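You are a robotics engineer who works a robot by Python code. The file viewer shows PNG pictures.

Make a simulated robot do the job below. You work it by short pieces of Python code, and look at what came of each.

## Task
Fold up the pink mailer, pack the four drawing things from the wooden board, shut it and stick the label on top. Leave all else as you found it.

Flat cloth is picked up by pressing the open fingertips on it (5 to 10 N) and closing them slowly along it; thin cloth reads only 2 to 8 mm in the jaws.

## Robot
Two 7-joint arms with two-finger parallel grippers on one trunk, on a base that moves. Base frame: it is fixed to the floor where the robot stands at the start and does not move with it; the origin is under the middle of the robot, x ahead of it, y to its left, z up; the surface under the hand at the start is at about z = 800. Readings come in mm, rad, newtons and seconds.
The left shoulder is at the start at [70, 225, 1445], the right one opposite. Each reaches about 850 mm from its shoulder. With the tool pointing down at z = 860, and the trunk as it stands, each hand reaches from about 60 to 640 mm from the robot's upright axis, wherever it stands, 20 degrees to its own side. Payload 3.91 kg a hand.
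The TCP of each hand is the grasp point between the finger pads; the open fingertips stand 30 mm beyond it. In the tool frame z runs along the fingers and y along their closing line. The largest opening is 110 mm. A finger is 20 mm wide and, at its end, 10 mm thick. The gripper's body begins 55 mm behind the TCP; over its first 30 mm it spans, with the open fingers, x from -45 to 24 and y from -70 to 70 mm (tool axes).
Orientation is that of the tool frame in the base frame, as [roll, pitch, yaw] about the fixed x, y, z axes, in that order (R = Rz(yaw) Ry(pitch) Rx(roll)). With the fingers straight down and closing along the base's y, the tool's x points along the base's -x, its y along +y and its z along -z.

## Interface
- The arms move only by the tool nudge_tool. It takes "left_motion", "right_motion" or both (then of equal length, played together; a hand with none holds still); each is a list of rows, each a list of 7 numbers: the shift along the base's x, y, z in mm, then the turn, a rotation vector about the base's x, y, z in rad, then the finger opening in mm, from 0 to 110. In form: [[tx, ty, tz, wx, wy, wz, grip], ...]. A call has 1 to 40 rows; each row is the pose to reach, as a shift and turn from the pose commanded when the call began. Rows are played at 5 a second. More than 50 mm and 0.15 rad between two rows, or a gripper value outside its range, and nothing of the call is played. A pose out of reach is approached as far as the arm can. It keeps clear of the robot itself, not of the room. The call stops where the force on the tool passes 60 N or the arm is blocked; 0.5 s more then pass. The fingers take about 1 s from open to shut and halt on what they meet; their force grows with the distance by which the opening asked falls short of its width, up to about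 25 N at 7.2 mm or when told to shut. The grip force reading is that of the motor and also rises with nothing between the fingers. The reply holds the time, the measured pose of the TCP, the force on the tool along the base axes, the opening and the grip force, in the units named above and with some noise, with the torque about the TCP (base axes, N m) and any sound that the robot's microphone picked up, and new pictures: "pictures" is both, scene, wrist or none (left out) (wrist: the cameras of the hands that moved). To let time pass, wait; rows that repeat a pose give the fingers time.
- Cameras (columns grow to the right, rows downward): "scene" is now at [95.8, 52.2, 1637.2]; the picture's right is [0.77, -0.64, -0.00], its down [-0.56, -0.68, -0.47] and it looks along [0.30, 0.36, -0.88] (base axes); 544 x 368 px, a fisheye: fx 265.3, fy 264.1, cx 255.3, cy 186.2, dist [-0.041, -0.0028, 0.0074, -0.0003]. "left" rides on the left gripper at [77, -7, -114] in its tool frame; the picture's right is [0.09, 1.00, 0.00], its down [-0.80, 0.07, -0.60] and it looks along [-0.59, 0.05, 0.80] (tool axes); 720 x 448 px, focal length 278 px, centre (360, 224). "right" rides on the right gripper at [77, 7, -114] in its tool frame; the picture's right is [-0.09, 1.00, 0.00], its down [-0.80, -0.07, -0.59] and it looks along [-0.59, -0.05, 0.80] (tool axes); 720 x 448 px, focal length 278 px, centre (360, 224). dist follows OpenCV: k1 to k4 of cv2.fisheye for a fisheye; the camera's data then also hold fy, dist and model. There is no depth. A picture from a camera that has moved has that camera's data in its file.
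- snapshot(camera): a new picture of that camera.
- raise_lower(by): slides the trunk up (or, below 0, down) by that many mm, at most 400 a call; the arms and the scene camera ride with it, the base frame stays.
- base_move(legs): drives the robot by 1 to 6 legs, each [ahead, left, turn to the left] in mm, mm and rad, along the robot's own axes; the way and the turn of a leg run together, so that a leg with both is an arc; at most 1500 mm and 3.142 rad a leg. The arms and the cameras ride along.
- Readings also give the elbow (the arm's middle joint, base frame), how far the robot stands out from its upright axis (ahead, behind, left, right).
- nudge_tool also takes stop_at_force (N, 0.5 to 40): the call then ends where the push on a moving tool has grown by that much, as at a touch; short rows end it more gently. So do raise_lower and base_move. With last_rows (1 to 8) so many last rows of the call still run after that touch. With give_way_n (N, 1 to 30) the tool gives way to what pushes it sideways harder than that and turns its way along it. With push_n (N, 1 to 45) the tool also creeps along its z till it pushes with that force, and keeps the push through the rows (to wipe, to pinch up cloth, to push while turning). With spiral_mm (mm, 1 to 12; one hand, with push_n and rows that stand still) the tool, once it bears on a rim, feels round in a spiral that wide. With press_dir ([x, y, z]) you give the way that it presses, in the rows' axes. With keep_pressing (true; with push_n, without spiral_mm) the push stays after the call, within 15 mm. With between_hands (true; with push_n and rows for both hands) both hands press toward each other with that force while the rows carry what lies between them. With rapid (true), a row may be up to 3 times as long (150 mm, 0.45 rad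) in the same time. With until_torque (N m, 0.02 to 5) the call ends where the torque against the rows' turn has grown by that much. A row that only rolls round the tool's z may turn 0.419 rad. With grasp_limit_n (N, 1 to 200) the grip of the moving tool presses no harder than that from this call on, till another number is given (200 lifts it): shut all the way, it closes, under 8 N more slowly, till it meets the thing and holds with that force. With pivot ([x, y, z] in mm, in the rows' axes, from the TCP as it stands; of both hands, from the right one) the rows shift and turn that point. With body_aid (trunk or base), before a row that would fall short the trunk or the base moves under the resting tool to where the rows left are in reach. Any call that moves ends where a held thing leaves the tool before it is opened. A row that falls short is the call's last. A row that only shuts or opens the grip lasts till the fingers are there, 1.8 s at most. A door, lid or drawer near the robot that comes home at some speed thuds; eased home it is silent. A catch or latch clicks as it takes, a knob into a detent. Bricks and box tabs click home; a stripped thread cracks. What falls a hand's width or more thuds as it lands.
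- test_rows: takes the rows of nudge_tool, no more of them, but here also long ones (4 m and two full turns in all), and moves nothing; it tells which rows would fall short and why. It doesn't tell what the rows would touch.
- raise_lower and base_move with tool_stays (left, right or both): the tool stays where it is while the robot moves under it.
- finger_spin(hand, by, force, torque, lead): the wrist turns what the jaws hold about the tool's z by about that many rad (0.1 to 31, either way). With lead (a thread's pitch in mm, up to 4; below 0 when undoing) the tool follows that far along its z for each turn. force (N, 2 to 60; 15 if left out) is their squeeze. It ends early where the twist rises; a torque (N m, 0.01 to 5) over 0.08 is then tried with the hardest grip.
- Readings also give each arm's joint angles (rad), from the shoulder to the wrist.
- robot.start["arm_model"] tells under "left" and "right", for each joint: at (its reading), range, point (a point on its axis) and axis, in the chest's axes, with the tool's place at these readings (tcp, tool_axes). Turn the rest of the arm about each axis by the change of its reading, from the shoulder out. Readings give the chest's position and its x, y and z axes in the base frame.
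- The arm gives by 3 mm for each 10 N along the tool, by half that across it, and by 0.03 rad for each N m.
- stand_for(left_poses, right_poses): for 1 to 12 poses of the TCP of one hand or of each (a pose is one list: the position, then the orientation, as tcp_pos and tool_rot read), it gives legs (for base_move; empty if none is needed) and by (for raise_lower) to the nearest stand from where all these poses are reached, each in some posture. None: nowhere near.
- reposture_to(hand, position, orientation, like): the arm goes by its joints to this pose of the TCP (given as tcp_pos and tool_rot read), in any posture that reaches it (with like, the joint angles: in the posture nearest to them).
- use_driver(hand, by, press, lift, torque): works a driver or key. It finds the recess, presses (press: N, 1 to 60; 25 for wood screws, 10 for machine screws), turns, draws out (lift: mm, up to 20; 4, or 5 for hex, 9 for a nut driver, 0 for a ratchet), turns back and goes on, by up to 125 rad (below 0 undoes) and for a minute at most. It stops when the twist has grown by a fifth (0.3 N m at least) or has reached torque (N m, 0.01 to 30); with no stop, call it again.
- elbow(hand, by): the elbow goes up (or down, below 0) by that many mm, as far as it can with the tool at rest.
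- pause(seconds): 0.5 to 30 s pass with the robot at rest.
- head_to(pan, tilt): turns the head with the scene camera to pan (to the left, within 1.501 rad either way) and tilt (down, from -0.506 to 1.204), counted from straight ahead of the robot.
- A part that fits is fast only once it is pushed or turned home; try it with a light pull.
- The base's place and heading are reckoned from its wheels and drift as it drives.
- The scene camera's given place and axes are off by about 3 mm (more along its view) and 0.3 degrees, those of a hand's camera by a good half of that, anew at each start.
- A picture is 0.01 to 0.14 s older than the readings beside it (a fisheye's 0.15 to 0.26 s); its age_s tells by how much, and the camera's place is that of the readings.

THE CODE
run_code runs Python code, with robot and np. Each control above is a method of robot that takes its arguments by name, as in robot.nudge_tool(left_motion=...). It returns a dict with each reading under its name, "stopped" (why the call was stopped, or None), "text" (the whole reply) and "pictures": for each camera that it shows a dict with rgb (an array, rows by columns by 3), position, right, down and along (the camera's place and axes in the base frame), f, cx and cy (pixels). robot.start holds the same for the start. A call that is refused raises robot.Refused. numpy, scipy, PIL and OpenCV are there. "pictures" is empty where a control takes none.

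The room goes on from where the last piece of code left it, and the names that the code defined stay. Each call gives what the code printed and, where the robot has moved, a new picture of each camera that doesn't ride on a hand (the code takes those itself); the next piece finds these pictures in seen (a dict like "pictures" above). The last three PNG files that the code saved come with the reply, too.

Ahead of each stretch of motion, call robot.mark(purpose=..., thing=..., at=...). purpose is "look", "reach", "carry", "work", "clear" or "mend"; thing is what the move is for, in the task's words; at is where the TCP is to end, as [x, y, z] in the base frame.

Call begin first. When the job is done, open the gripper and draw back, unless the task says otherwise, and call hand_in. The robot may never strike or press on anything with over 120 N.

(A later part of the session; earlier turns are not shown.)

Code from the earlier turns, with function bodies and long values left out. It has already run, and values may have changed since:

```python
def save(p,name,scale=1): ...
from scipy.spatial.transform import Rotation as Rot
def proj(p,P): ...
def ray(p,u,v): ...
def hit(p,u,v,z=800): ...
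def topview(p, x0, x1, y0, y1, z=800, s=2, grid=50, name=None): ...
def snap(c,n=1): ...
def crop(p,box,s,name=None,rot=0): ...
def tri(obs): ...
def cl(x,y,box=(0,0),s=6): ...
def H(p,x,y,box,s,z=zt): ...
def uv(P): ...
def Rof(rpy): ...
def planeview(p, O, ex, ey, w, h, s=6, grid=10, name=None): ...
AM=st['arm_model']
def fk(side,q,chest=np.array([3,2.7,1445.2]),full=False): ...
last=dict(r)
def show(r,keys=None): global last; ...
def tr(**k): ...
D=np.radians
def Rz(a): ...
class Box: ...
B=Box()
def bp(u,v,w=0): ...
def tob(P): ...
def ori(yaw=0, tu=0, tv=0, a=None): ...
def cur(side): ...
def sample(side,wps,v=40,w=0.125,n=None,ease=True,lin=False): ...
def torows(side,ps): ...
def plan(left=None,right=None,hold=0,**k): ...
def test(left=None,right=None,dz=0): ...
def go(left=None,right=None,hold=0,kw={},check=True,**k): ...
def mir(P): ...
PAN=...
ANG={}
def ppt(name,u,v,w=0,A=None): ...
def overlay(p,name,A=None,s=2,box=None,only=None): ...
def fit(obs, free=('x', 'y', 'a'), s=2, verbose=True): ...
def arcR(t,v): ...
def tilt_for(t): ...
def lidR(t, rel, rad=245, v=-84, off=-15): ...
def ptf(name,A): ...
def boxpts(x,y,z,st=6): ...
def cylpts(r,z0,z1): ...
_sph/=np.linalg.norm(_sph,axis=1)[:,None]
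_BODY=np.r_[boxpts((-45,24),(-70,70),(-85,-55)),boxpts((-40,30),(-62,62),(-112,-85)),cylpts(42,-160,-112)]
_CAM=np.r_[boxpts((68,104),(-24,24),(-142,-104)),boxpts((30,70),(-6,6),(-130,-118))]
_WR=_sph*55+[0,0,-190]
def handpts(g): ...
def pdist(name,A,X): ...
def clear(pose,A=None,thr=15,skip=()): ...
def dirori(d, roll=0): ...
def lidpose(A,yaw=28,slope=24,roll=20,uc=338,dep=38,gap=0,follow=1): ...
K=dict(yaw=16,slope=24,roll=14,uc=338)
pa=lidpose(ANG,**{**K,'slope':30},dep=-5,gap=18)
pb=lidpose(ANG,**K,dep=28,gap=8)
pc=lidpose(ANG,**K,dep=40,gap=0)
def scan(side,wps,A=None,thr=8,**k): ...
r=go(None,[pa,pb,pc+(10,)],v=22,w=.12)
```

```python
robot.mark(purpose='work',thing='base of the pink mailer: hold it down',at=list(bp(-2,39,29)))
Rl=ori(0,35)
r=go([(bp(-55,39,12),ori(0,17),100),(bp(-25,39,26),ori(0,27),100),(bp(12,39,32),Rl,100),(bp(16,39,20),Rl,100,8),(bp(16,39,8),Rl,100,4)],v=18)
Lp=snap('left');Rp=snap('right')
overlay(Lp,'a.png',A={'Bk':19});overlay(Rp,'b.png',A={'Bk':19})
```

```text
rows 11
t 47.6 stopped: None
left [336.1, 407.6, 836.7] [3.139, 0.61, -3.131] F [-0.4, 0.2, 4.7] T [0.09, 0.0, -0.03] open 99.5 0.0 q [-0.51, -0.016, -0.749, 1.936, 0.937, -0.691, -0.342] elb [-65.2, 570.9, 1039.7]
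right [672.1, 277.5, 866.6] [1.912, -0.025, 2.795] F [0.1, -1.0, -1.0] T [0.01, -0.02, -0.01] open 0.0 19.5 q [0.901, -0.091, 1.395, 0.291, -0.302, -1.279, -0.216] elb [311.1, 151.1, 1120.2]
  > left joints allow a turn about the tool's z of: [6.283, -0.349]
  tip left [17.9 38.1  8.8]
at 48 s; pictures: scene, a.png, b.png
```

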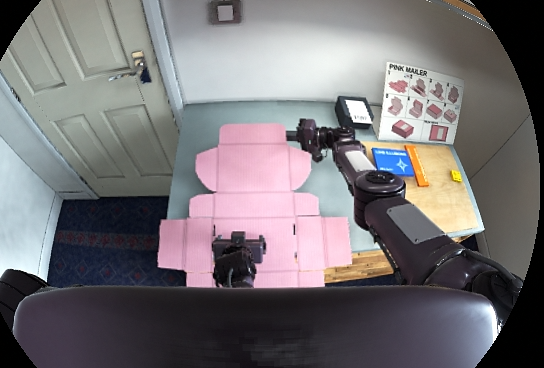

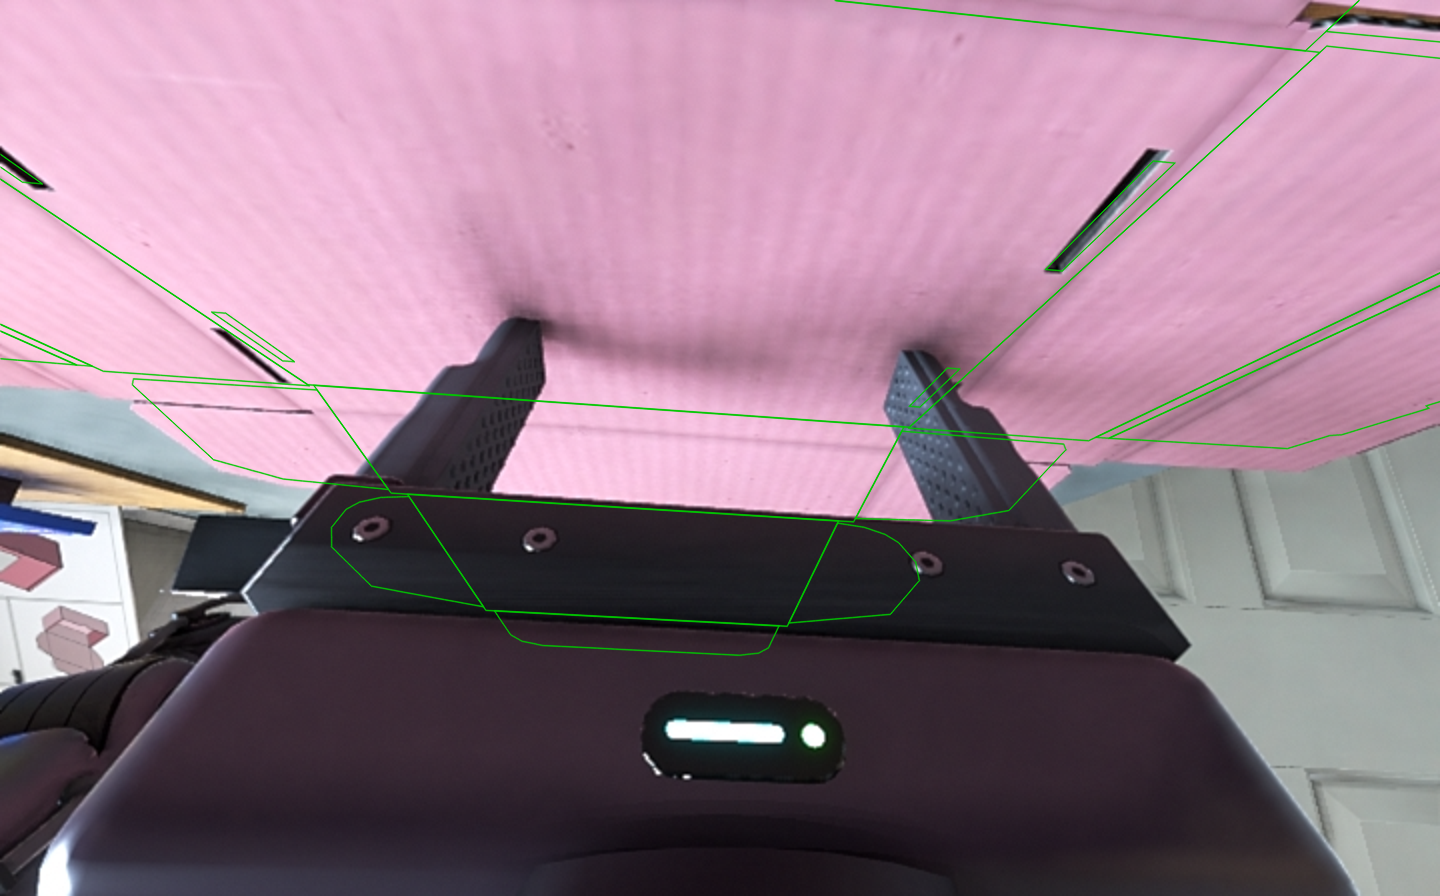

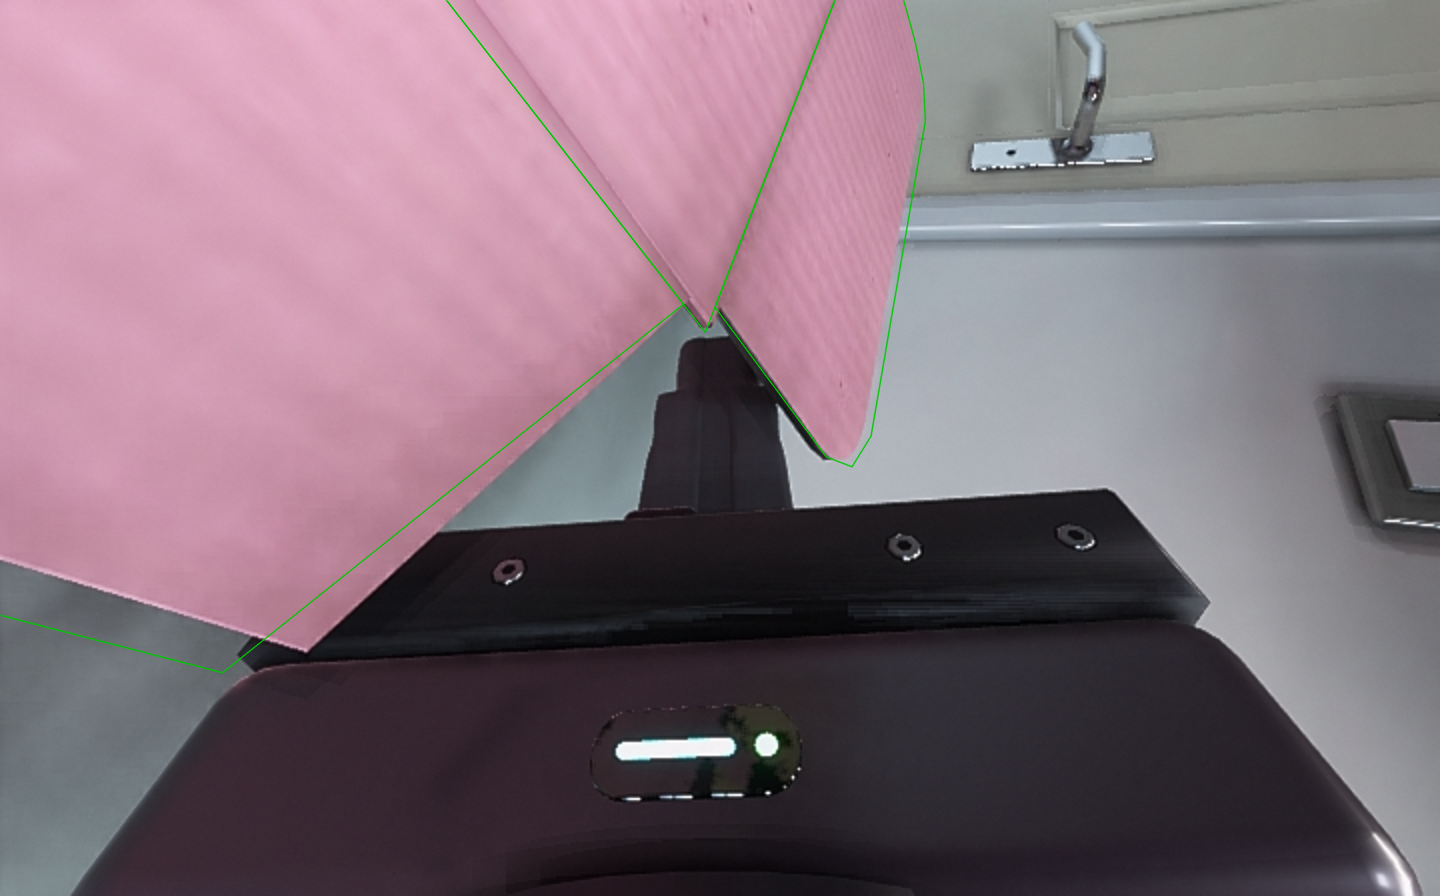

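```python
Pl,Rl=cur('left')
r=go([(Pl+[0,0,-6],Rl,100)],v=3,ease=False,hold=3,kw=dict(push_n=22,press_dir=[0,0,-1],keep_pressing=True))
ANG.clear();ANG.update(Bk=19)
wps=[lidpose({'Bk':t},**K,dep=40) for t in (22,30,40,50,60,70,80,90,100,108)]
for t,wp in zip((22,30,40,50,60,70,80,90,100,108),wps): print(t,clear(wp,{'Bk':t},8),clear(cur('left')+(100,),{'Bk':t},25,skip=('base','OL','OR','F')))
robot.mark(purpose='work',thing='lid and back wall of the pink mailer',at=list(wps[-1][0]-30*wps[-1][1][:,2]))
r=go(None,wps,v=28,w=.11,hold=2)
if r:
    ANG['Bk']=108
    Lp=snap('left');Rp=snap('right');Sp=snap('scene')
    overlay(Lp,'a.png');overlay(Rp,'b.png');overlay(Sp,'c.png',s=5,box=(140,100,400,300))
```

```text
rows 5
t 48.7 stopped: None
left [336.0, 407.7, 832.4] [3.141, 0.623, -3.128] F [-0.9, 2.1, 23.6] T [0.12, -0.16, 0.0] open 99.5 0.2 q [-0.511, -0.01, -0.74, 1.918, 0.908, -0.672, -0.309] elb [-62.5, 576.2, 1039.3]
right [671.5, 276.8, 866.5] [1.912, -0.025, 2.795] F [1.4, 0.0, -1.1] T [-0.02, 0.01, 0.0] open 0.0 19.8 q [0.902, -0.086, 1.395, 0.283, -0.295, -1.276, -0.222] elb [310.7, 151.2, 1120.3]
  > left joints allow a turn about the tool's z of: [6.283, -0.349]
  tip left [18.1 38.2  4.7]
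22 {'fing-tuck': 0.8} {}
30 {'fing-tuck': 0.8} {}
40 {'fing-tuck': 0.8} {}
50 {'fing-tuck': 0.8} {}
60 {'fing-tuck': 0.8} {}
70 {'fing-tuck': 0.8} {}
80 {'fing-tuck': 0.8} {}
90 {'fing-tuck': 0.8} {}
100 {'fing-tuck': 0.8} {}
108 {'fing-tuck': 0.8} {}
NOT MOVED: right hand would fall short: row 7, 8, 9, 10, 11, 12, 13, 14, 15, 16, 17, 18, 19, 20 (row 7: the arm would meet the robot's body; short by 29.0 mm and 0.105 rad; another posture of the arm reaches the last pose; with body_aid the robot looks for a place from which the rows are in reach)
at 49 s; pictures: scene
```

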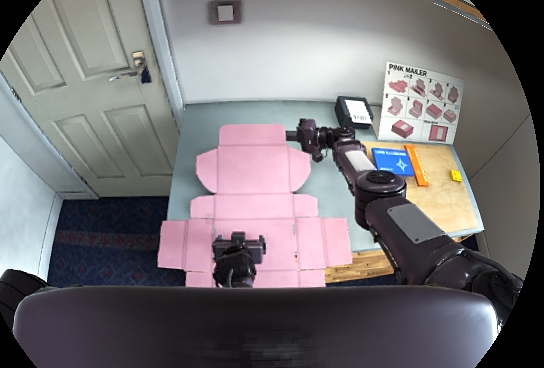

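```python
TS=(22,30,40,50,60,70,80,90,100,110,120)
def sched(y1,s1,r1,t1=70):
    o=[]
    for t in TS:
        f=np.clip((t-19)/(t1-19),0,1)
        o.append(lidpose({'Bk':t},yaw=16+(y1-16)*f,slope=24+(s1-24)*f,roll=14+(r1-14)*f,uc=338-8*f,dep=40))
    return o
for y1,s1,r1 in ((0,40,14),(0,50,14),(-15,45,14),(-15,35,30),(0,40,40),(16,45,14),(-25,45,0),(0,40,-10)):
    w_=sched(y1,s1,r1)
    cs=clear(w_[-1],{'Bk':TS[-1]},10)
    print(y1,s1,r1,cs,tr(**plan(None,w_,v=30,w=.12))[:170])
```

```text
0 40 14 {'fing-tuck': 0.5} right hand would fall short: row 6, 7, 8, 9, 10, 11, 12, 13, 14, 15, 16, 17, 18 (row 6: joint 3, 5 at its end (1 is at the shoulder); short by 14.0 mm and 0.052 rad; anot
0 50 14 {'fing-tuck': 0.6} right hand would fall short: row 7, 8, 9, 10, 11, 12, 13, 14, 15, 16, 17, 18 (row 7: joint 5, 7 at its end (1 is at the shoulder); short by 23.0 mm and 0.087 rad; another
-15 45 14 {'fing-tuck': 0.5} right hand would fall short: row 7, 8, 9, 10, 11, 12, 13, 14, 15, 16, 17, 18, 19 (row 7: joint 5, 7 at its end (1 is at the shoulder); short by 13.0 mm and 0.052 rad; ano
-15 35 30 {'fing-tuck': 0.2} right hand would fall short: row 6, 7, 8, 9, 10, 11, 12, 13, 14, 15, 16, 17 (row 6: joint 3, 5 at its end (1 is at the shoulder); short by 29.0 mm and 0.105 rad; another 
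0 40 40 {'fing-tuck': 0.5, 'body-DR': 3.8} right hand would fall short: row 6, 7, 8, 9, 10, 11, 12, 13, 14, 15, 16, 17 (row 6: joint 3, 5 at its end (1 is at the shoulder); short by 27.0 mm and 0.052 rad; another 
16 45 14 {'fing-tuck': 0.9, 'body-DR': 5.7} right hand would fall short: row 6, 7, 8, 9, 10, 11, 12, 13, 14, 15, 16, 17, 18 (row 6: joint 3, 5 at its end (1 is at the shoulder); short by 15.0 mm and 0.052 rad; anot
-25 45 0 {'fing-tuck': 0.7} right hand would fall short: row 8, 9, 10, 11, 12, 13, 14, 15, 16, 17, 18, 19, 20, 21, 22 (row 8: joint 5, 7 at its end (1 is at the shoulder); short by 11.0 mm and 0.052
0 40 -10 {'fing-tuck': 0.5} right hand would fall short: row 7, 8, 9, 10, 11, 12, 13, 14, 15, 16, 17, 18, 19, 20, 21 (row 7: joint 5, 7 at its end (1 is at the shoulder); short by 10.0 mm and 0.052
at 49 s; pictures: scene
```

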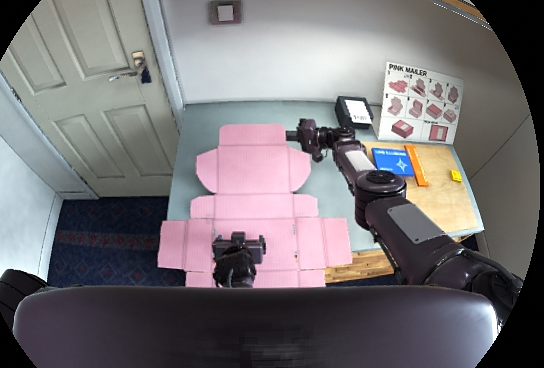

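```python
def chest():
    return np.array(last['chest position']),np.array(last['chest axes']).T
def ik(side,P,Rr,q0,fix=None,it=60,wt=None,ch=None):
    c,Rc=chest()
    if ch is not None: c=np.array(ch,float)
    Tt=Rc.T@(P-30*Rr[:,2]-c);Rt=Rc.T@Rr;q=np.array(q0,float);rg=np.array(AM[side]['range'])
    for i in range(it):
        p,R1,pts,ax=fk(side,q,np.zeros(3),True)
        e=np.r_[(Tt-p)/300,Rot.from_matrix(Rt@R1.T).as_rotvec()]
        if np.linalg.norm(e)<1e-3: break
        J=np.r_[np.cross(ax,p-pts).T/300,ax.T]
        if fix is not None: J[:,fix]=0
        dq=J.T@np.linalg.solve(J@J.T+1e-3*np.eye(6),e);dq*=min(1,.3/np.abs(dq).max())
        q=np.clip(q+dq,rg[:,0],rg[:,1])
    return q,np.linalg.norm(e),Rc@pts[3]+c
rs=np.random.RandomState(1)
def postures(side,pose,j3=(-1.6,-1.2,-.8,-.4,0,.4,.8,1.2),ch=None):
    for a in j3:
        for k in range(5):
            q,e,el=ik(side,pose[0],pose[1],[.3,.3,a,1.2,rs.uniform(-.8,.8),rs.uniform(-1.2,0),rs.uniform(-1.5,1.5)],fix=2,ch=ch)
            if e<5e-3: print('   ',q.round(2),el.round());break
for t in (19,40,70,100):
    print(t);postures('right',lidpose({'Bk':t},**K,dep=40))
```

```text
19
    [ 0.95  0.24 -1.6   0.34 -0.    0.99  2.49] [ 313.   89. 1134.]
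40
    [ 0.96  0.69 -1.6   1.13  0.21  0.66  2.29] [ 273.  -34. 1166.]
    [ 0.78  0.66 -1.2   1.13 -0.19  0.66  1.97] [ 253.  -29. 1136.]
    [ 0.64  0.56 -0.8   1.08 -0.6   0.58  1.64] [ 240.   -6. 1104.]
    [ 0.56  0.39 -0.4   0.96 -0.97  0.39  1.3 ] [ 237.   35. 1079.]
    [ 0.55  0.21  0.    0.83 -1.23  0.08  1.04] [ 243.   79. 1067.]
    [ 0.59  0.05  0.4   0.73 -1.39 -0.28  0.84] [ 253.  119. 1068.]
    [ 0.65 -0.08  0.8   0.67 -1.46 -0.66  0.68] [ 264.  151. 1076.]
70
    [ 0.87  1.01 -1.6   1.68  0.47  0.55  1.82] [ 208. -103. 1192.]
    [ 0.59  0.99 -1.2   1.7   0.21  0.59  1.67] [ 179. -100. 1160.]
    [ 0.33  0.9  -0.8   1.7  -0.1   0.59  1.49] [ 151.  -85. 1123.]
    [ 0.14  0.68 -0.4   1.68 -0.53  0.54  1.24] [ 125.  -43. 1074.]
    [ 0.09  0.33  0.    1.6  -1.05  0.34  0.94] [ 118.   43. 1026.]
100
    [ 0.61  1.18 -1.6   1.96  0.69  0.75  1.2 ] [ 150. -129. 1196.]
    [ 0.29  1.16 -1.2   1.97  0.48  0.78  1.11] [ 120. -128. 1178.]
    [-0.01  1.09 -0.8   1.99  0.22  0.81  0.99] [  86. -119. 1154.]
    [-0.25  0.9  -0.4   1.99 -0.19  0.81  0.8 ] [  43.  -90. 1114.]
    [-0.32  0.48  0.    1.94 -0.89  0.69  0.49] [8.000e+00 1.000e+00 1.047e+03]
at 49 s; pictures: none, as the robot has not moved
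```

```python
for y1,s1,r1 in ((18,35,5),(20,42,0),(16,48,0)):
    p_=lidpose({'Bk':36},yaw=y1,slope=s1,roll=r1,uc=338,dep=40)
    print(y1,s1,r1,clear(p_,{'Bk':36},12));postures('right',p_,j3=(-.4,0,.4,.8,1.0,1.2,1.4,1.6))
    w_=[p_]+[lidpose({'Bk':t},yaw=y1-(t-36)*.2,slope=s1,roll=r1,uc=335,dep=40) for t in (45,55,65,75,85,95,105,115)]
    print(tr(**plan(None,w_,v=30,w=.12))[:200])
```

```text
18 35 5 {'fing-tuck': 0.8, 'body-DR': 11.8}
    [ 0.5   0.4  -0.4   1.11 -0.84  0.15  1.32] [ 222.   30. 1070.]
    [ 0.46  0.19  0.    1.03 -1.08 -0.12  1.05] [ 221.   85. 1051.]
    [ 0.49 -0.02  0.4   0.96 -1.23 -0.46  0.81] [ 229.  141. 1050.]
    [ 0.57 -0.21  0.8   0.93 -1.3  -0.81  0.58] [ 243.  189. 1065.]
    [ 0.63 -0.29  1.    0.93 -1.3  -0.98  0.46] [ 252.  211. 1077.]
    [ 0.7  -0.36  1.2   0.95 -1.26 -1.15  0.32] [ 261.  231. 1092.]
right hand would fall short: row 7, 8, 9, 10, 11, 12, 13, 14, 15, 16, 17, 18 (row 7: joint 5 at its end (1 is at the shoulder); short by 30.0 mm and 0.105 rad; another posture of the arm reaches the l
20 42 0 {'fing-tuck': 0.7}
    [ 0.44  0.42 -0.4   1.24 -0.75 -0.    1.32] [ 207.   25. 1064.]
    [ 0.38  0.17  0.    1.18 -0.98 -0.25  1.03] [ 201.   90. 1040.]
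    [ 0.41 -0.09  0.4   1.13 -1.14 -0.57  0.75] [ 209.  160. 1040.]
    [ 0.52 -0.31  0.8   1.11 -1.18 -0.89  0.47] [ 226.  220. 1061.]
right hand would fall short: row 6, 8, 9, 10, 11, 12, 13, 14, 15, 16, 17, 18, 19 (row 6: the arm would meet the robot's body; short by 15.0 mm and 0.087 rad; another posture of the arm reaches the las
16 48 0 {'fing-tuck': 0.9}
    [ 0.45  0.42 -0.4   1.3  -0.78 -0.17  1.32] [ 210.   25. 1066.]
    [ 0.38  0.15  0.    1.25 -0.98 -0.43  1.02] [ 201.   95. 1039.]
    [ 0.4  -0.13  0.4   1.22 -1.09 -0.74  0.71] [ 206.  173. 1040.]
    [ 0.51 -0.4   0.8   1.23 -1.05 -1.05  0.34] [ 220.  244. 1067.]
right hand would fall short: row 7, 8, 9, 10, 11, 12, 13, 14, 15, 16, 17, 18, 19 (row 7: the arm would meet the robot's body; short by 17.0 mm and 0.07 rad; another posture of the arm reaches the last
at 49 s; pictures: scene
```

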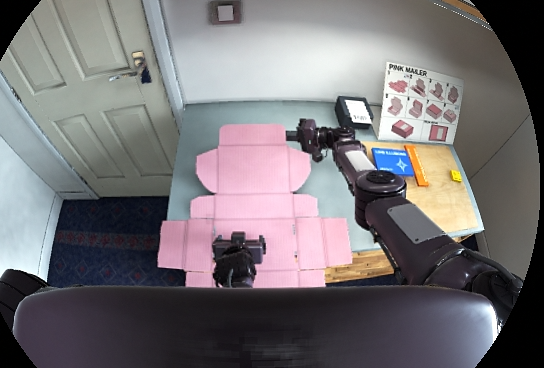

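```python
K2=dict(yaw=18,slope=35,roll=5,uc=338,dep=40)
w_=[lidpose({'Bk':25},yaw=17,slope=28,roll=11,uc=338,dep=40),lidpose({'Bk':36},**K2)]
r=go(None,w_,v=22,w=.1)
r=robot.elbow(hand='right',by=-70);show(r)
ANG['Bk']=36
def sched2(y1,s1,r1,ts=(45,55,65,75,85,95,105,115)):
    return [lidpose({'Bk':t},yaw=18+(y1-18)*f,slope=35+(s1-35)*f,roll=5+(r1-5)*f,uc=338-6*f,dep=40) for t in ts for f in [min(1,(t-36)/50)]]
for a in ((18,35,5),(5,35,5),(0,45,5),(10,25,15)):
    print(a,tr(**plan(None,sched2(*a),v=30,w=.12))[:200])
Rp=snap('right');overlay(Rp,'a.png')
```

```text
rows 7
t 51.7 stopped: None
left [336.2, 407.8, 832.4] [3.141, 0.623, -3.126] F [-2.8, 1.7, 22.9] T [0.07, -0.12, -0.06] open 99.5 0.1 q [-0.51, -0.012, -0.738, 1.913, 0.906, -0.67, -0.305] elb [-63.9, 573.2, 1037.2]
right [639.8, 271.7, 941.0] [1.914, 0.508, 2.734] F [1.3, -2.6, -1.0] T [0.0, -0.03, 0.04] open 0.0 19.7 q [1.306, -0.351, 2.007, 0.974, 1.279, -1.185, -2.405] elb [347.0, 230.8, 1221.7]
  > right joints allow a turn about the tool's z of: [5.76, -0.175]
  tip right [318.2 -79.2 128.9]
t 52.1 stopped: None
left [336.2, 407.8, 832.4] [3.141, 0.623, -3.126] F [-1.8, 1.9, 21.0] T [0.19, -0.14, 0.03] open 99.5 0.2 q [-0.51, -0.012, -0.738, 1.915, 0.906, -0.67, -0.305] elb [-63.9, 573.2, 1037.2]
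right [640.3, 271.6, 941.2] [1.914, 0.509, 2.735] F [1.0, -0.5, -1.1] T [-0.02, 0.0, 0.03] open 0.0 19.3 q [1.302, -0.351, 2.002, 0.972, 1.281, -1.189, -2.405] elb [347.0, 230.8, 1221.7]
  > right hand out of reach, approached as far as the arm can: row 1
(18, 35, 5) right hand would fall short: row 2, 3, 4, 5, 6, 7, 8, 9, 10, 11, 12, 13, 14 (row 2: joint 5 at its end (1 is at the shoulder); short by 16.0 mm and 0.07 rad; another posture of the arm reaches the las
(5, 35, 5) right hand would fall short: row 2, 3, 4, 5, 6, 7, 8, 9, 10, 11, 12, 13, 14 (row 2: joint 5 at its end (1 is at the shoulder); short by 16.0 mm and 0.07 rad; another posture of the arm reaches the las
(0, 45, 5) right hand would fall short: row 3, 4, 5, 6, 7, 8, 9, 10, 11, 12, 13, 14 (row 3: joint 5, 7 at its end (1 is at the shoulder); short by 29.0 mm and 0.105 rad; another posture of the arm reaches the la
(10, 25, 15) right hand would fall short: row 2, 3, 4, 5, 6, 7, 8, 9, 10, 11, 12, 13, 14 (row 2: joint 5 at its end (1 is at the shoulder); short by 17.0 mm and 0.052 rad; another posture of the arm reaches the la
at 52 s; pictures: scene, a.png
```

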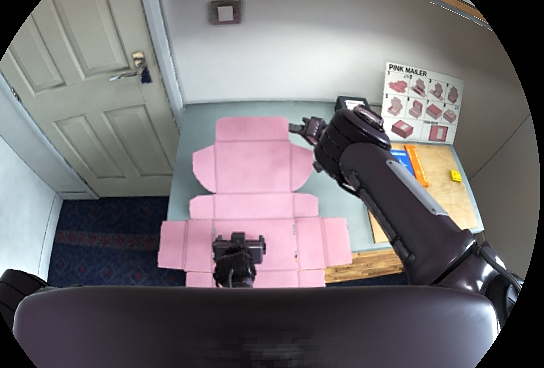

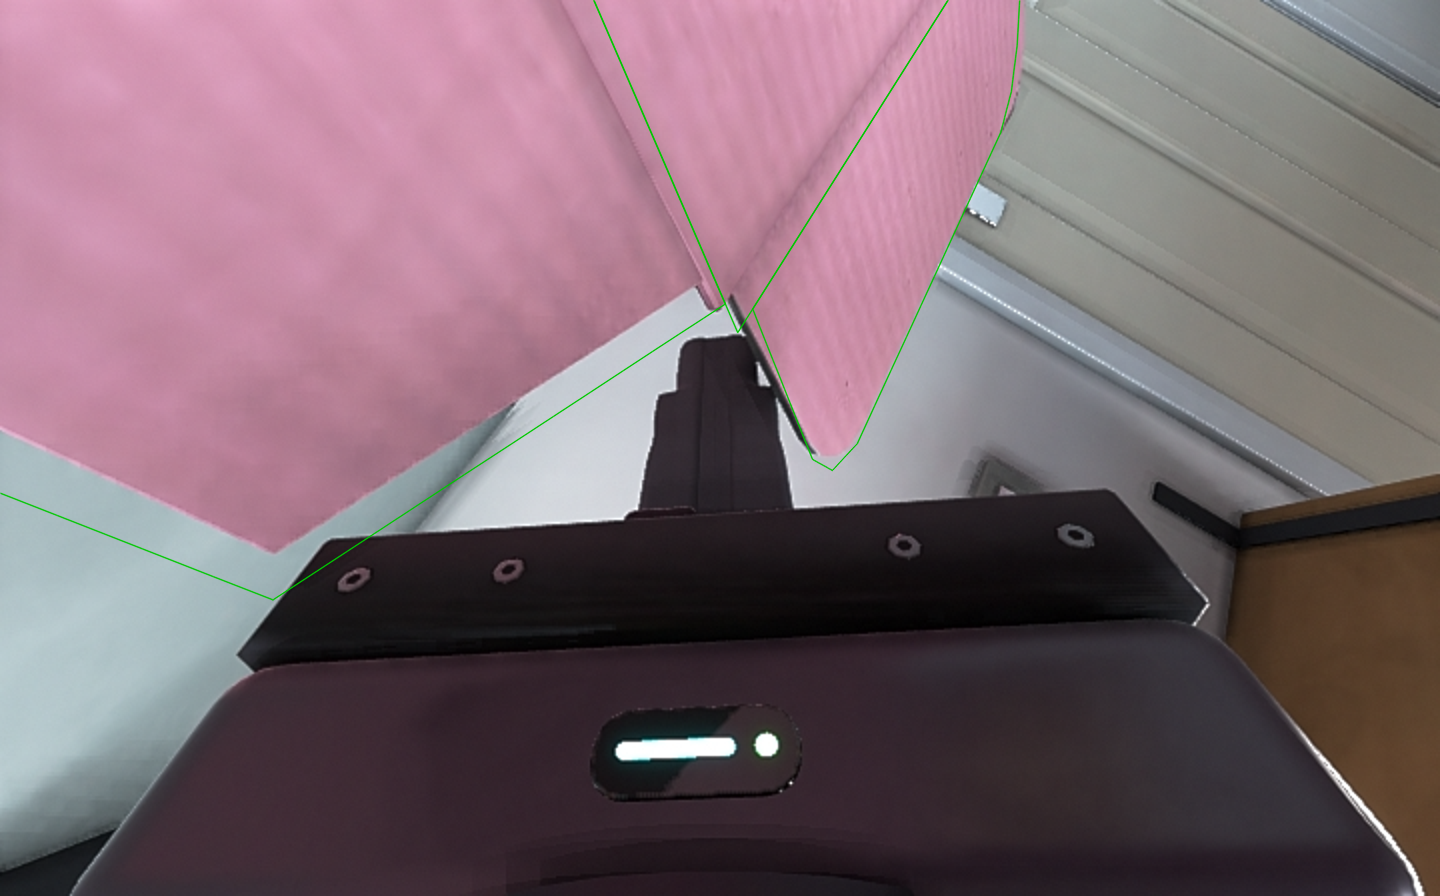

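```python
def lidpose2(A,Rw,uc=340,dep=40,gap=0):
    # hand attitude given in the base frame
    Rr,t=ptf('lid',A);Rl=(Rz(B.a)@Rr).T@Rw;d=Rl[:,2];n=np.cross([1.,0,0],d);n/=np.linalg.norm(n)
    h=10*abs(n@Rl[:,0])+15*abs(n@Rl[:,1])
    return ppt('lid',*(np.array([uc,-101.5,-2.5])+dep*d-(h+gap)*n),A),Rw,0
Pn,Rn=cur('right');print(Rn[:,2],Rn[:,0])
for rv in ([0,0,0],[-20,0,0],[-35,0,0],[0,0,20],[-20,0,20],[0,20,0],[-25,20,10],[20,0,0]):
    w_=[lidpose2({'Bk':t},Rot.from_rotvec(D(np.array(rv))*min(1,(t-36)/30)).as_matrix()@Rn) for t in (44,52,60,68,76,84,92,100,108)]
    print(rv,clear(w_[4],{'Bk':76},5),test(None,w_)[:140])
```

```text
[ 0.52303003  0.80005824 -0.29384759] [-0.80204085  0.3453477  -0.48730426]
[0, 0, 0] {'fing-tuck': 0.9} right hand would fall short: row 2, 3, 4, 5, 6, 7, 8, 9 (row 2: joint 3, 5 at its end (1 is at the shoulder); short by 14.0 mm and 0.0 rad; 
[-20, 0, 0] {'fing-tuck': 0.6} right hand would fall short: row 2, 3, 4, 5, 6, 7, 8, 9 (row 2: the arm would meet the robot's body; short by 11.0 mm and 0.035 rad; another
[-35, 0, 0] {'fing-tuck': 1.0} right hand would fall short: row 2, 3, 4, 5, 6, 7, 8, 9 (row 2: the arm would meet the robot's body; short by 25.0 mm and 0.105 rad; the las
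[0, 0, 20] {'fing-tuck': 0.5} right hand would fall short: row 2, 3, 4, 5, 6, 7, 8, 9 (row 2: joint 3, 5 at its end (1 is at the shoulder); short by 33.0 mm and 0.087 rad
[-20, 0, 20] {'fing-tuck': 0.4} right hand would fall short: row 3, 4, 5, 6, 7, 8, 9 (row 3: joint 5, 7 at its end (1 is at the shoulder); short by 36.0 mm and 0.122 rad; a
[0, 20, 0] {'fing-tuck': 0.6} right hand would fall short: row 3, 4, 5, 6, 7, 8, 9 (row 3: joint 3, 5 at its end (1 is at the shoulder); short by 21.0 mm and 0.052 rad; a
[-25, 20, 10] {'fing-tuck': 0.9} right hand would fall short: row 2, 3, 4, 5, 6, 7, 8, 9 (row 2: the arm would meet the robot's body; short by 9.0 mm and 0.035 rad; another 
[20, 0, 0] {'fing-tuck': 0.6, 'body-DR': 0.0} right hand would fall short: row 1, 2, 3, 4, 5, 6, 7, 8, 9 (row 1: the arm would meet the robot's body; short by 14.0 mm and 0.035 rad; anot
at 52 s; pictures: scene
```

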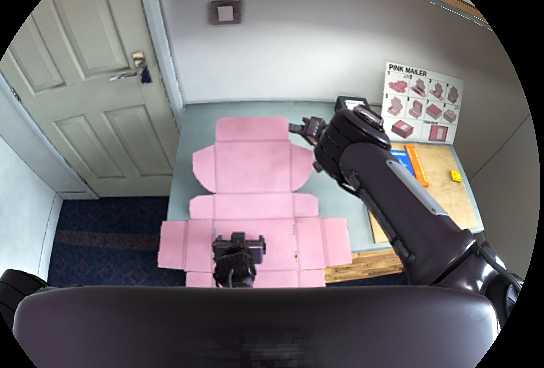

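```python
def jpath(side,q0,q1,A=None,n=12):
    c,Rc=chest()
    for f in np.linspace(0,1,n):
        q=np.array(q0)*(1-f)+np.array(q1)*f;p,R1,pts,ax=fk(side,q,np.zeros(3),True);p=Rc@p+c;R1=Rc@R1
        print('   ',round(f,2),(p+30*R1[:,2]).round(),R1[:,2].round(2),'wr',(Rc@pts[5]+c).round(),'elb',(Rc@pts[3]+c).round(),clear((p+30*R1[:,2],R1,0),A,25))
w1=lidpose2({'Bk':45},Rn);w2=(w1[0]+[0,-60,0],Rn,0);w3=(w1[0]+[0,-130,0],Rn,0)
print(test(None,[w1,w2,w3]))
q1,e,_=ik('right',w3[0],Rn,last['right_joint angles']);print(q1.round(2),e)
pe=lidpose({'Bk':30},yaw=20,slope=38,roll=5,uc=338,dep=-90,gap=0)
print(pe[0]);postures('right',pe,j3=(-.8,-.4,0))
q2,e,_=ik('right',pe[0],pe[1],[.4,.5,-.4,1.2,-.8,0,1.3],fix=2);print(q2.round(2),e)
jpath('right',q1,q2,{'Bk':30})
```

```text
right hand would fall short: row 2, 3 (row 2: joint 3, 5 at its end (1 is at the shoulder); short by 21.0 mm and 0.0 rad; another posture of the arm reaches the last pose; with body_aid the robot looks for a place from which the rows are in reach)
[ 0.92 -0.2   1.1   0.98  1.47 -1.95 -2.15] 0.0007224457776111572
[601.9418422  193.64996399 953.91083771]
    [ 0.5   0.95 -0.8   1.48 -0.49  0.37  1.89] [ 176.  -95. 1152.]
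    [ 0.33  0.77 -0.4   1.44 -0.8   0.24  1.67] [ 163.  -61. 1105.]
    [ 0.28  0.48  0.    1.36 -1.14 -0.01  1.41] [ 165.    2. 1058.]
[ 0.33  0.77 -0.4   1.44 -0.8   0.24  1.67] 1.770048711416387e-05
    0.0 [633. 164. 966.] [ 0.52  0.8  -0.29] wr [ 518.  -12. 1031.] elb [ 314.  186. 1136.] {}
    0.09 [620.  80. 921.] [ 0.45  0.65 -0.61] wr [ 522.  -64. 1056.] elb [ 308.  161. 1124.] {}
    0.18 [615. -20. 903.] [ 0.4   0.37 -0.84] wr [ 526. -102. 1087.] elb [ 300.  136. 1112.] {}
    0.27 [ 621. -121.  919.] [ 0.4   0.02 -0.92] wr [ 533. -125. 1120.] elb [ 290.  111. 1103.] {}
    0.36 [ 643. -199.  967.] [ 0.46 -0.3  -0.84] wr [ 542. -132. 1151.] elb [ 277.   87. 1095.] {}
    0.45 [ 680. -236. 1033.] [ 0.58 -0.51 -0.64] wr [ 553. -125. 1173.] elb [ 264.   64. 1089.] {}
    0.55 [ 724. -224. 1094.] [ 0.74 -0.54 -0.4 ] wr [ 562. -105. 1183.] elb [ 248.   41. 1086.] {}
    0.64 [ 763. -165. 1131.] [ 0.89 -0.4  -0.21] wr [ 567.  -76. 1178.] elb [ 232.   19. 1085.] {}
    0.73 [ 782.  -73. 1130.] [ 0.98 -0.13 -0.13] wr [ 565.  -45. 1158.] elb [ 215.   -3. 1086.] {}
    0.82 [ 764.   32. 1090.] [ 0.96  0.21 -0.16] wr [ 552.  -15. 1125.] elb [ 198.  -23. 1090.] {}
    0.91 [ 704.  126. 1024.] [ 0.81  0.53 -0.27] wr [ 527.   10. 1082.] elb [ 181.  -43. 1096.] {}
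    1.0 [602. 194. 954.] [ 0.52  0.77 -0.37] wr [ 487.   25. 1036.] elb [ 163.  -61. 1105.] {}
at 52 s; pictures: scene
```

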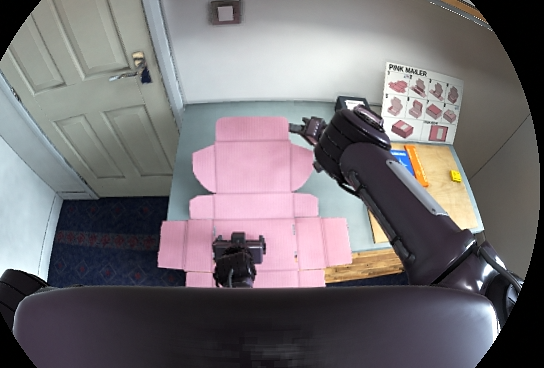

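```python
def arc3(t0,ts=(35,45,55,65,75,85,95,105,115)):
    o=[lidpose({'Bk':t0},yaw=25,slope=50,roll=0,uc=332,dep=40,gap=45),lidpose({'Bk':t0},yaw=25,slope=50,roll=0,uc=332,dep=40)]
    for t in ts:
        f=np.clip((t-40)/50,0,1);o.append(lidpose({'Bk':t},yaw=25-20*f,slope=50-12*f,roll=0,uc=332,dep=40))
    return o
print([clear(p,{'Bk':20},10) for p in arc3(20)[:2]])
for name,mid in dict(
 a=[w1,(w1[0]+[15,-45,-25],Rn,0),(np.array([640,190,890.]),ori(0,15,45),0),(np.array([600,150,880.]),ori(0,15,10),0)],
 b=[w1,(Pn+[15,-30,-15],Rn,0),(np.array([660,200,870.]),ori(0,10,50),0),(np.array([640,170,860.]),ori(0,15,10),0),(np.array([600,170,860.]),ori(0,25,5),0)],
 c=[(Pn+[10,-25,-15],Rn,0),(np.array([660,200,870.]),ori(0,10,55),0),(np.array([650,170,860.]),ori(0,15,20),0),(np.array([610,170,860.]),ori(0,25,0),0)],
 d=[w1,(w1[0]+[10,-50,-20],Rot.from_rotvec([-.3,.2,0]).as_matrix()@Rn,0),(np.array([630,170,900.]),ori(0,10,25),0),(np.array([610,170,880.]),ori(0,20,0),0)]).items():
    print(name,len(mid),test(None,mid+arc3(20))[:260])
```

```text
[{}, {'fing-tuck': 0.8, 'body-DR': 7.0}]
a 4 right hand would fall short: row 4, 9, 10, 11, 12, 13, 14, 15 (row 4: the arm would meet the robot's body; short by 14.0 mm and 0.175 rad; another posture of the arm reaches the last pose; with body_aid the robot looks for a place from which the rows are in re
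b 5 right hand would fall short: row 4, 5, 6, 10, 11, 12, 13, 14, 15, 16 (row 4: the arm would meet the robot's body; short by 8.0 mm and 0.209 rad; another posture of the arm reaches the last pose; with body_aid the robot looks for a place from which the rows are
c 4 right hand would fall short: row 4, 5, 9, 10, 11, 12, 13, 14, 15 (row 4: the arm would meet the robot's body; short by 46.0 mm and 0.384 rad; another posture of the arm reaches the last pose; with body_aid the robot looks for a place from which the rows are in
d 4 right hand would fall short: row 4, 5, 9, 10, 11, 12, 13, 14, 15 (row 4: the arm would meet the robot's body; short by 24.0 mm and 0.332 rad; another posture of the arm reaches the last pose; with body_aid the robot looks for a place from which the rows are in
at 52 s; pictures: scene
```

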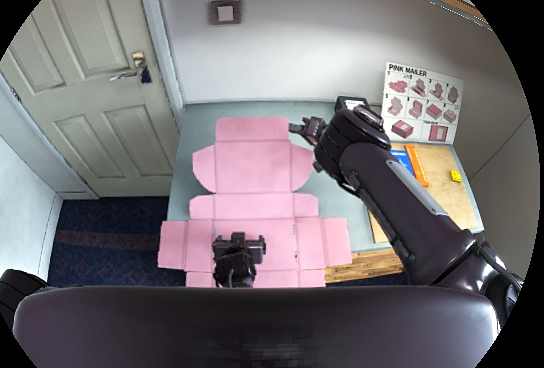

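```python
def follow(side,poses,q):
    q=np.array(q,float);P,Rr=cur(side)
    for p in poses:
        for f in np.linspace(.2,1,5):
            q,e,el=ik(side,P+(p[0]-P)*f,Rot.from_rotvec(Rot.from_matrix(p[1]@Rr.T).as_rotvec()*f).as_matrix()@Rr,q)
        P,Rr=p[0],p[1]
    return q,e
def swivel(side,p,q,to=0,pr=False):
    q=np.array(q);m=[]
    for a in np.linspace(q[2],to,16):
        q[2]=a;q,e,el=ik(side,p[0],p[1],q,fix=2)
        if pr: print('     ',q.round(2),el.round(),round(e,3))
        if e>4e-3: return 'blocked at %.2f'%a,q.round(2)
    return 'free',q.round(2)
for dy,dx,yaw in ((-70,10,0),(-70,30,-15),(-80,50,-30),(-90,70,-40),(-110,40,-30),(-130,40,-20)):
    p_=(Pn+[dx,dy,10],Rz(D(yaw))@Rn,0)
    q,e=follow('right',[p_],last['right_joint angles'])
    print(dy,dx,yaw,q.round(2),round(e,3),swivel('right',p_,q),clear(p_,{'Bk':30},20),test(None,[w1,p_])[:60])
```

```text
-70 10 0 [ 1.26 -0.16  1.9   0.79  1.38 -1.22 -2.41] 0.0 ('blocked at 1.52', array([ 1.08, -0.4 ,  1.52,  1.07,  0.77, -1.59, -1.67])) {} every row is in reach
-70 30 -15 [ 1.42 -0.31  2.19  1.14  1.05 -1.14 -2.26] 0.0 ('blocked at 2.04', array([ 1.36, -0.4 ,  2.04,  1.18,  0.91, -1.25, -2.03])) {} every row is in reach
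-80 50 -30 [ 1.61 -0.31  2.56  1.31  0.62 -1.02 -2.12] 0.0 ('blocked at 2.39', array([ 1.53, -0.4 ,  2.39,  1.35,  0.41, -1.11, -1.77])) {} every row is in reach
-90 70 -40 [ 1.6  -0.4   2.57  1.34  0.1  -0.98 -1.61] 0.1 ('blocked at 2.57', array([ 1.59, -0.4 ,  2.57,  1.34,  0.07, -0.99, -1.57])) {} right hand would fall short: row 2 (row 2: the arm would mee
-110 40 -30 [ 1.58 -0.28  2.48  1.33  0.73 -1.07 -2.16] 0.0 ('blocked at 2.32', array([ 1.5 , -0.4 ,  2.32,  1.37,  0.5 , -1.17, -1.79])) {} every row is in reach
-130 40 -20 [ 1.41 -0.21  2.19  1.11  1.03 -1.14 -2.23] 0.0 ('blocked at 1.90', array([ 1.25, -0.4 ,  1.9 ,  1.25,  0.45, -1.37, -1.49])) {} every row is in reach
at 52 s; pictures: scene
```

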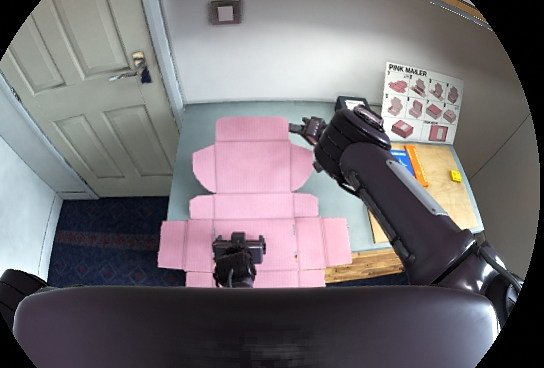

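```python
def fromwrist(wr,d,roll=5):
    Rw=dirori(d,roll);return np.array(wr,float)+220*Rw[:,2],Rw,0
for wr,d in (((600,30,1000),(.55,.7,-.45)),((605,30,990),(.6,.62,-.5)),((615,40,990),(.65,.55,-.52)),((600,0,990),(.55,.7,-.45)),((590,0,970),(.55,.75,-.37))):
    p_=fromwrist(wr,d)
    q,e=follow('right',[p_],last['right_joint angles'])
    print(p_[0].round(),q.round(2),round(e,3),swivel('right',p_,q),clear(p_,{'Bk':25},20),test(None,[w1,(w1[0]+[18,-50,-20],Rn,0),p_])[:60])
```

```text
[719. 186. 901.] [ 1.25  0.07  2.15  0.41  1.04 -0.76 -1.5 ] 0.001 ('free', array([ 0.88,  0.3 ,  0.  ,  0.3 , -1.1 , -0.14,  1.4 ])) {} every row is in reach
[735. 169. 880.] [ 1.22  0.09  2.21  0.36  0.91 -0.65 -1.4 ] 0.0 ('free', array([ 0.92,  0.28,  0.  ,  0.21, -0.98, -0.16,  1.38])) {} every row is in reach
[756. 164. 875.] [ 1.22  0.09  2.29  0.33  0.8  -0.54 -1.32] 0.0 ('free', array([ 0.94,  0.26,  0.  ,  0.18, -0.86, -0.16,  1.4 ])) {} every row is in reach
[719. 156. 891.] [ 1.16  0.2   2.08  0.18  0.96 -0.78 -1.36] 0.001 ('blocked at 0.69', array([ 0.96,  0.31,  0.69,  0.03, -0.95, -0.66,  0.81])) {} every row is in reach
[708. 167. 889.] [ 1.11  0.22  2.07  0.12  0.92 -0.9  -1.35] 0.0 ('blocked at 0.97', array([ 0.92,  0.29,  0.97,  0.03, -0.91, -0.81,  0.6 ])) {} every row is in reach
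at 52 s; pictures: scene
```

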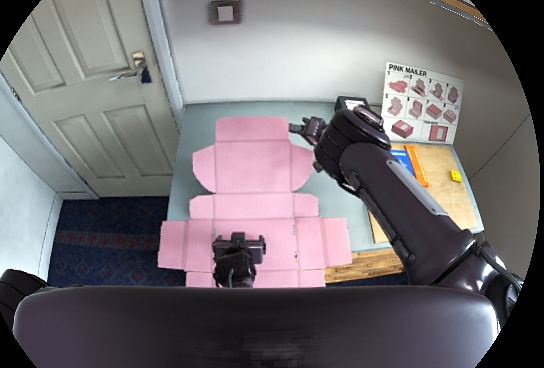

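```python
p_=fromwrist((592,35,1003),(.6,.65,-.46))
q,e=follow('right',[p_],last['right_joint angles']);sv=swivel('right',p_,q);print(p_[0].round(),q.round(2),sv)
if sv[0]=='free':
    robot.mark(purpose='mend',thing='lid of the pink mailer: change the arm posture',at=list(p_[0]-30*p_[1][:,2]))
    r=go(None,[w1,(w1[0]+[25,-25,-35],Rn,0),(w1[0]+[55,-65,-55],Rn,0),p_],v=25,w=.1)
    if r:
        r=robot.elbow(hand='right',by=-200);show(r)
        Rp=snap('right');Sp=snap('scene');Lp=snap('left')
        overlay(Rp,'a.png',A={'Bk':25});overlay(Sp,'b.png',A={'Bk':25},s=5,box=(140,100,400,300))
```

```text
[722. 181. 902.] [ 1.31  0.    2.21  0.59  1.03 -0.75 -1.54] ('free', array([ 0.74,  0.3 ,  0.  ,  0.58, -1.03, -0.17,  1.56]))
rows 16
t 56.4 stopped: None
left [336.2, 407.7, 832.4] [3.141, 0.623, -3.126] F [-1.7, 2.9, 21.8] T [0.04, -0.16, -0.06] open 99.5 0.1 q [-0.51, -0.012, -0.74, 1.918, 0.909, -0.672, -0.309] elb [-65.9, 576.0, 1036.5]
right [705.7, 160.8, 918.1] [2.05, -0.072, 2.374] F [-0.3, -1.5, -0.6] T [0.0, 0.0, 0.0] open 0.0 19.9 q [1.321, -0.019, 2.178, 0.63, 1.037, -0.784, -1.55] elb [361.4, 134.4, 1221.1]
  > right joints allow a turn about the tool's z of: [4.712, -6.283]
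  tip right [ 384.2 -195.4  101. ]
t 58.8 stopped: None
left [336.2, 407.7, 832.4] [3.141, 0.623, -3.126] F [-0.7, 1.8, 21.6] T [0.15, -0.15, 0.03] open 99.5 0.0 q [-0.51, -0.012, -0.738, 1.915, 0.906, -0.672, -0.305] elb [-62.6, 575.0, 1038.4]
right [703.2, 159.1, 915.2] [2.053, -0.072, 2.374] F [0.7, -0.3, -0.2] T [-0.03, 0.0, 0.01] open 0.0 19.7 q [0.838, -0.223, 1.267, 0.836, -0.623, -1.234, 0.428] elb [296.9, 193.7, 1113.8]
  > right hand out of reach, approached as far as the arm can: row 1
at 59 s; pictures: scene, a.png, b.png
```

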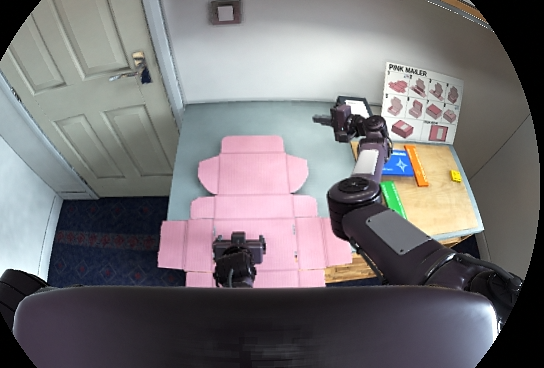

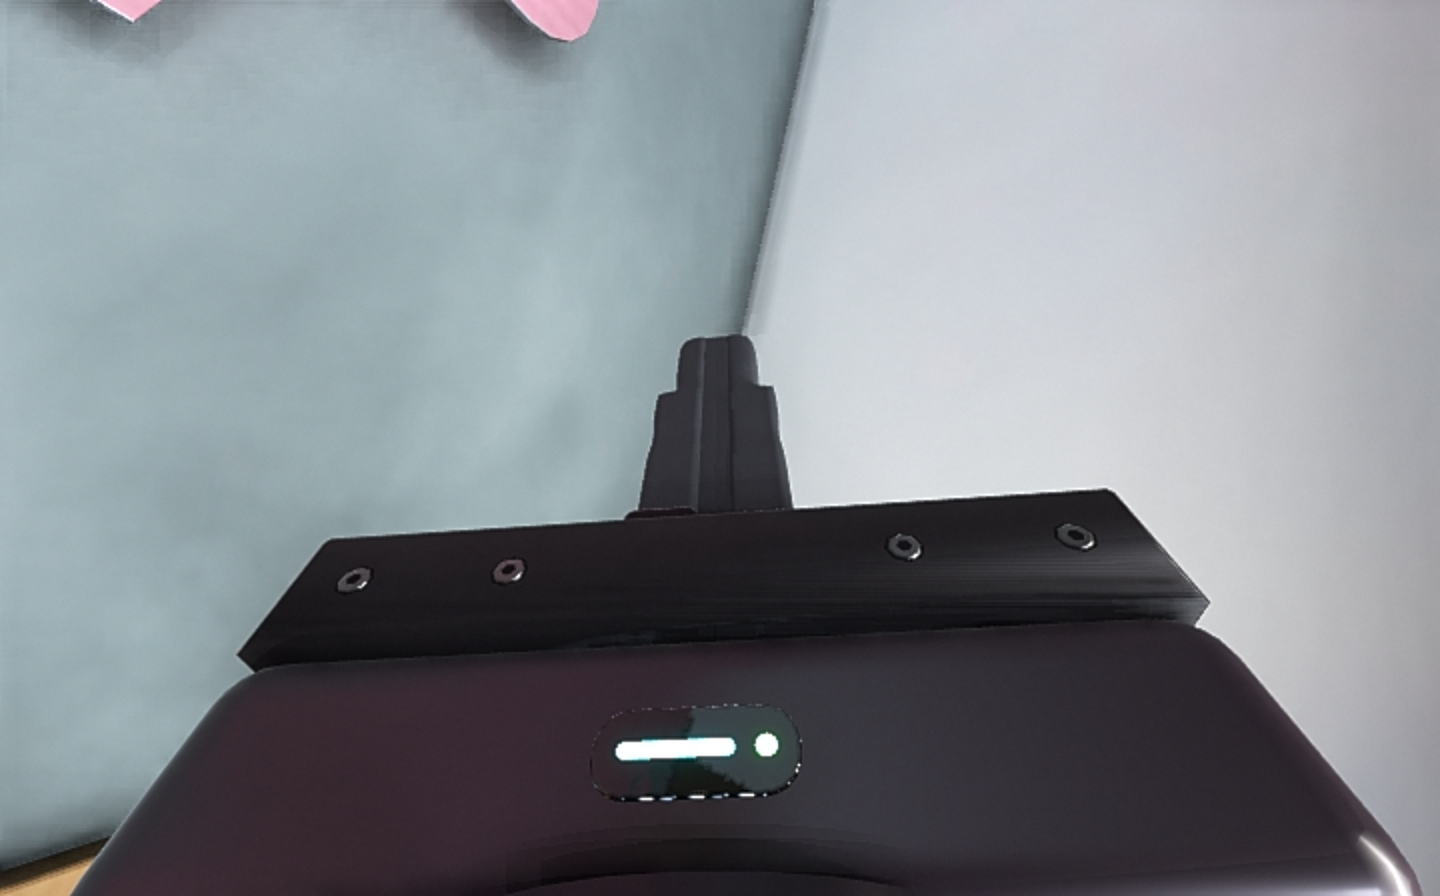

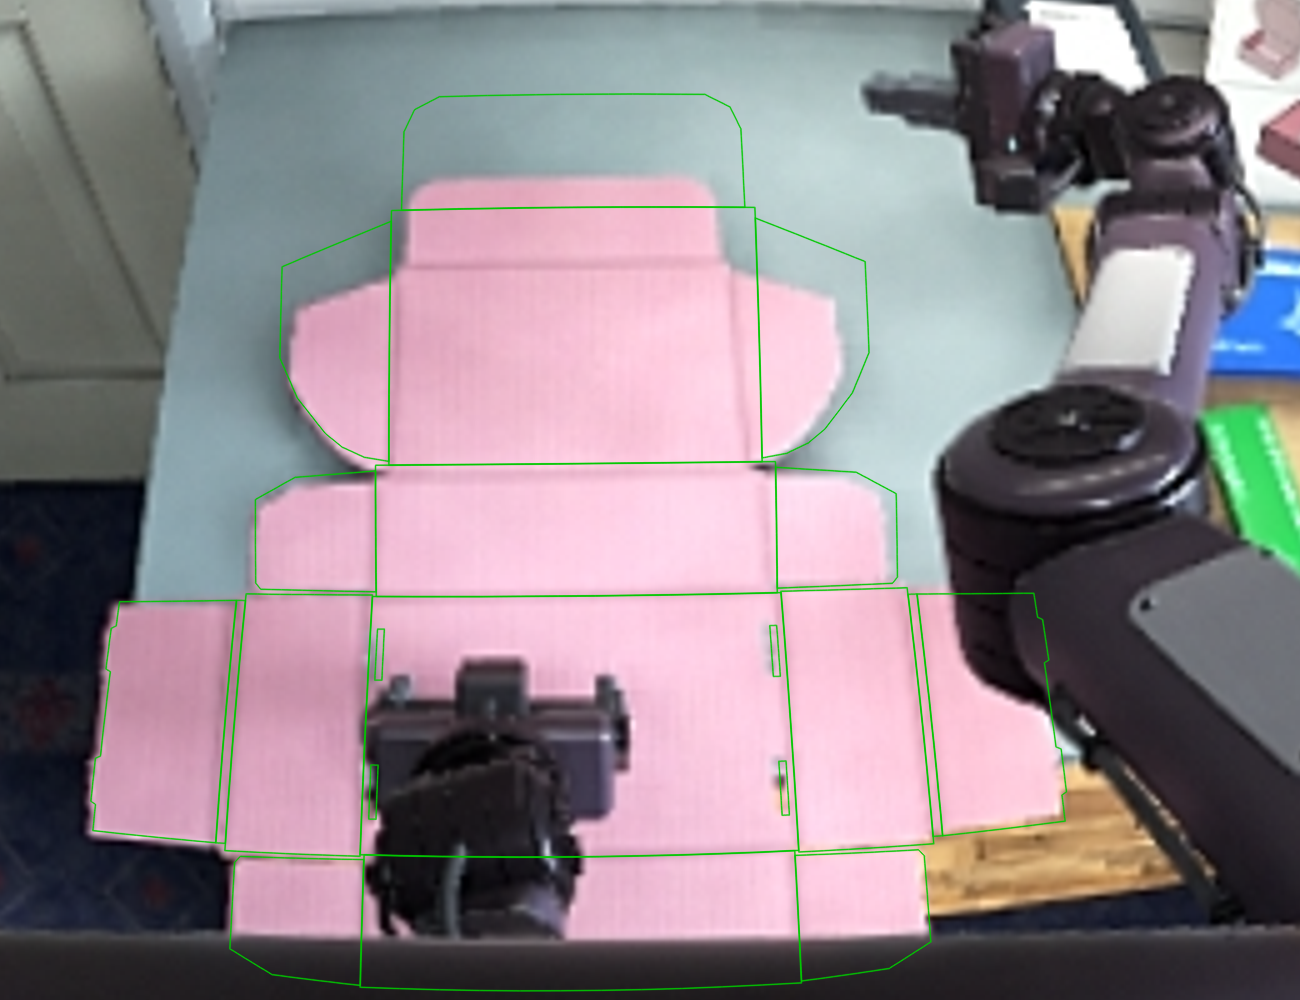

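```python
def sc(x,y,box=(140,100),s=5): return ((box[0]+x/s)*2,(box[1]+y/s)*2)
ob=[(Rp,572,41,'tuck',368,-94),(Rp,133,21,'DR',271,-173),(Sp,*sc(727,266),'lid',303.6,-107.5),(Sp,*sc(398,268),'lid',303.6,107.5),(Sp,*sc(833,300),'DR',271,-173),(Sp,*sc(296,312),'DL',271,173),(Sp,*sc(750,467),'lid',153,-107.5),(Sp,*sc(385,472),'lid',153,107.5)]
ANG.update(Bk=10,lid=0)
fit(ob,free=('Bk','lid'))
fit(ob,free=('Bk','lid','x','y'))
overlay(Lp,'a.png');overlay(Sp,'b.png',s=5,box=(140,100,400,300));overlay(Rp,'c.png',s=4,box=(0,0,400,100))
```

```text
{'Bk': 8.7, 'lid': -6.5} err mm [4.7 5.9 8.9 7.  7.  6.1 4.3 5.3]
{'Bk': 5.5, 'lid': -3.4, 'x': 337.2, 'y': 375.8} err mm [2.5 3.1 3.1 2.1 2.2 2.2 2.9 0.4]
at 59 s; pictures: a.png, b.png, c.png
```

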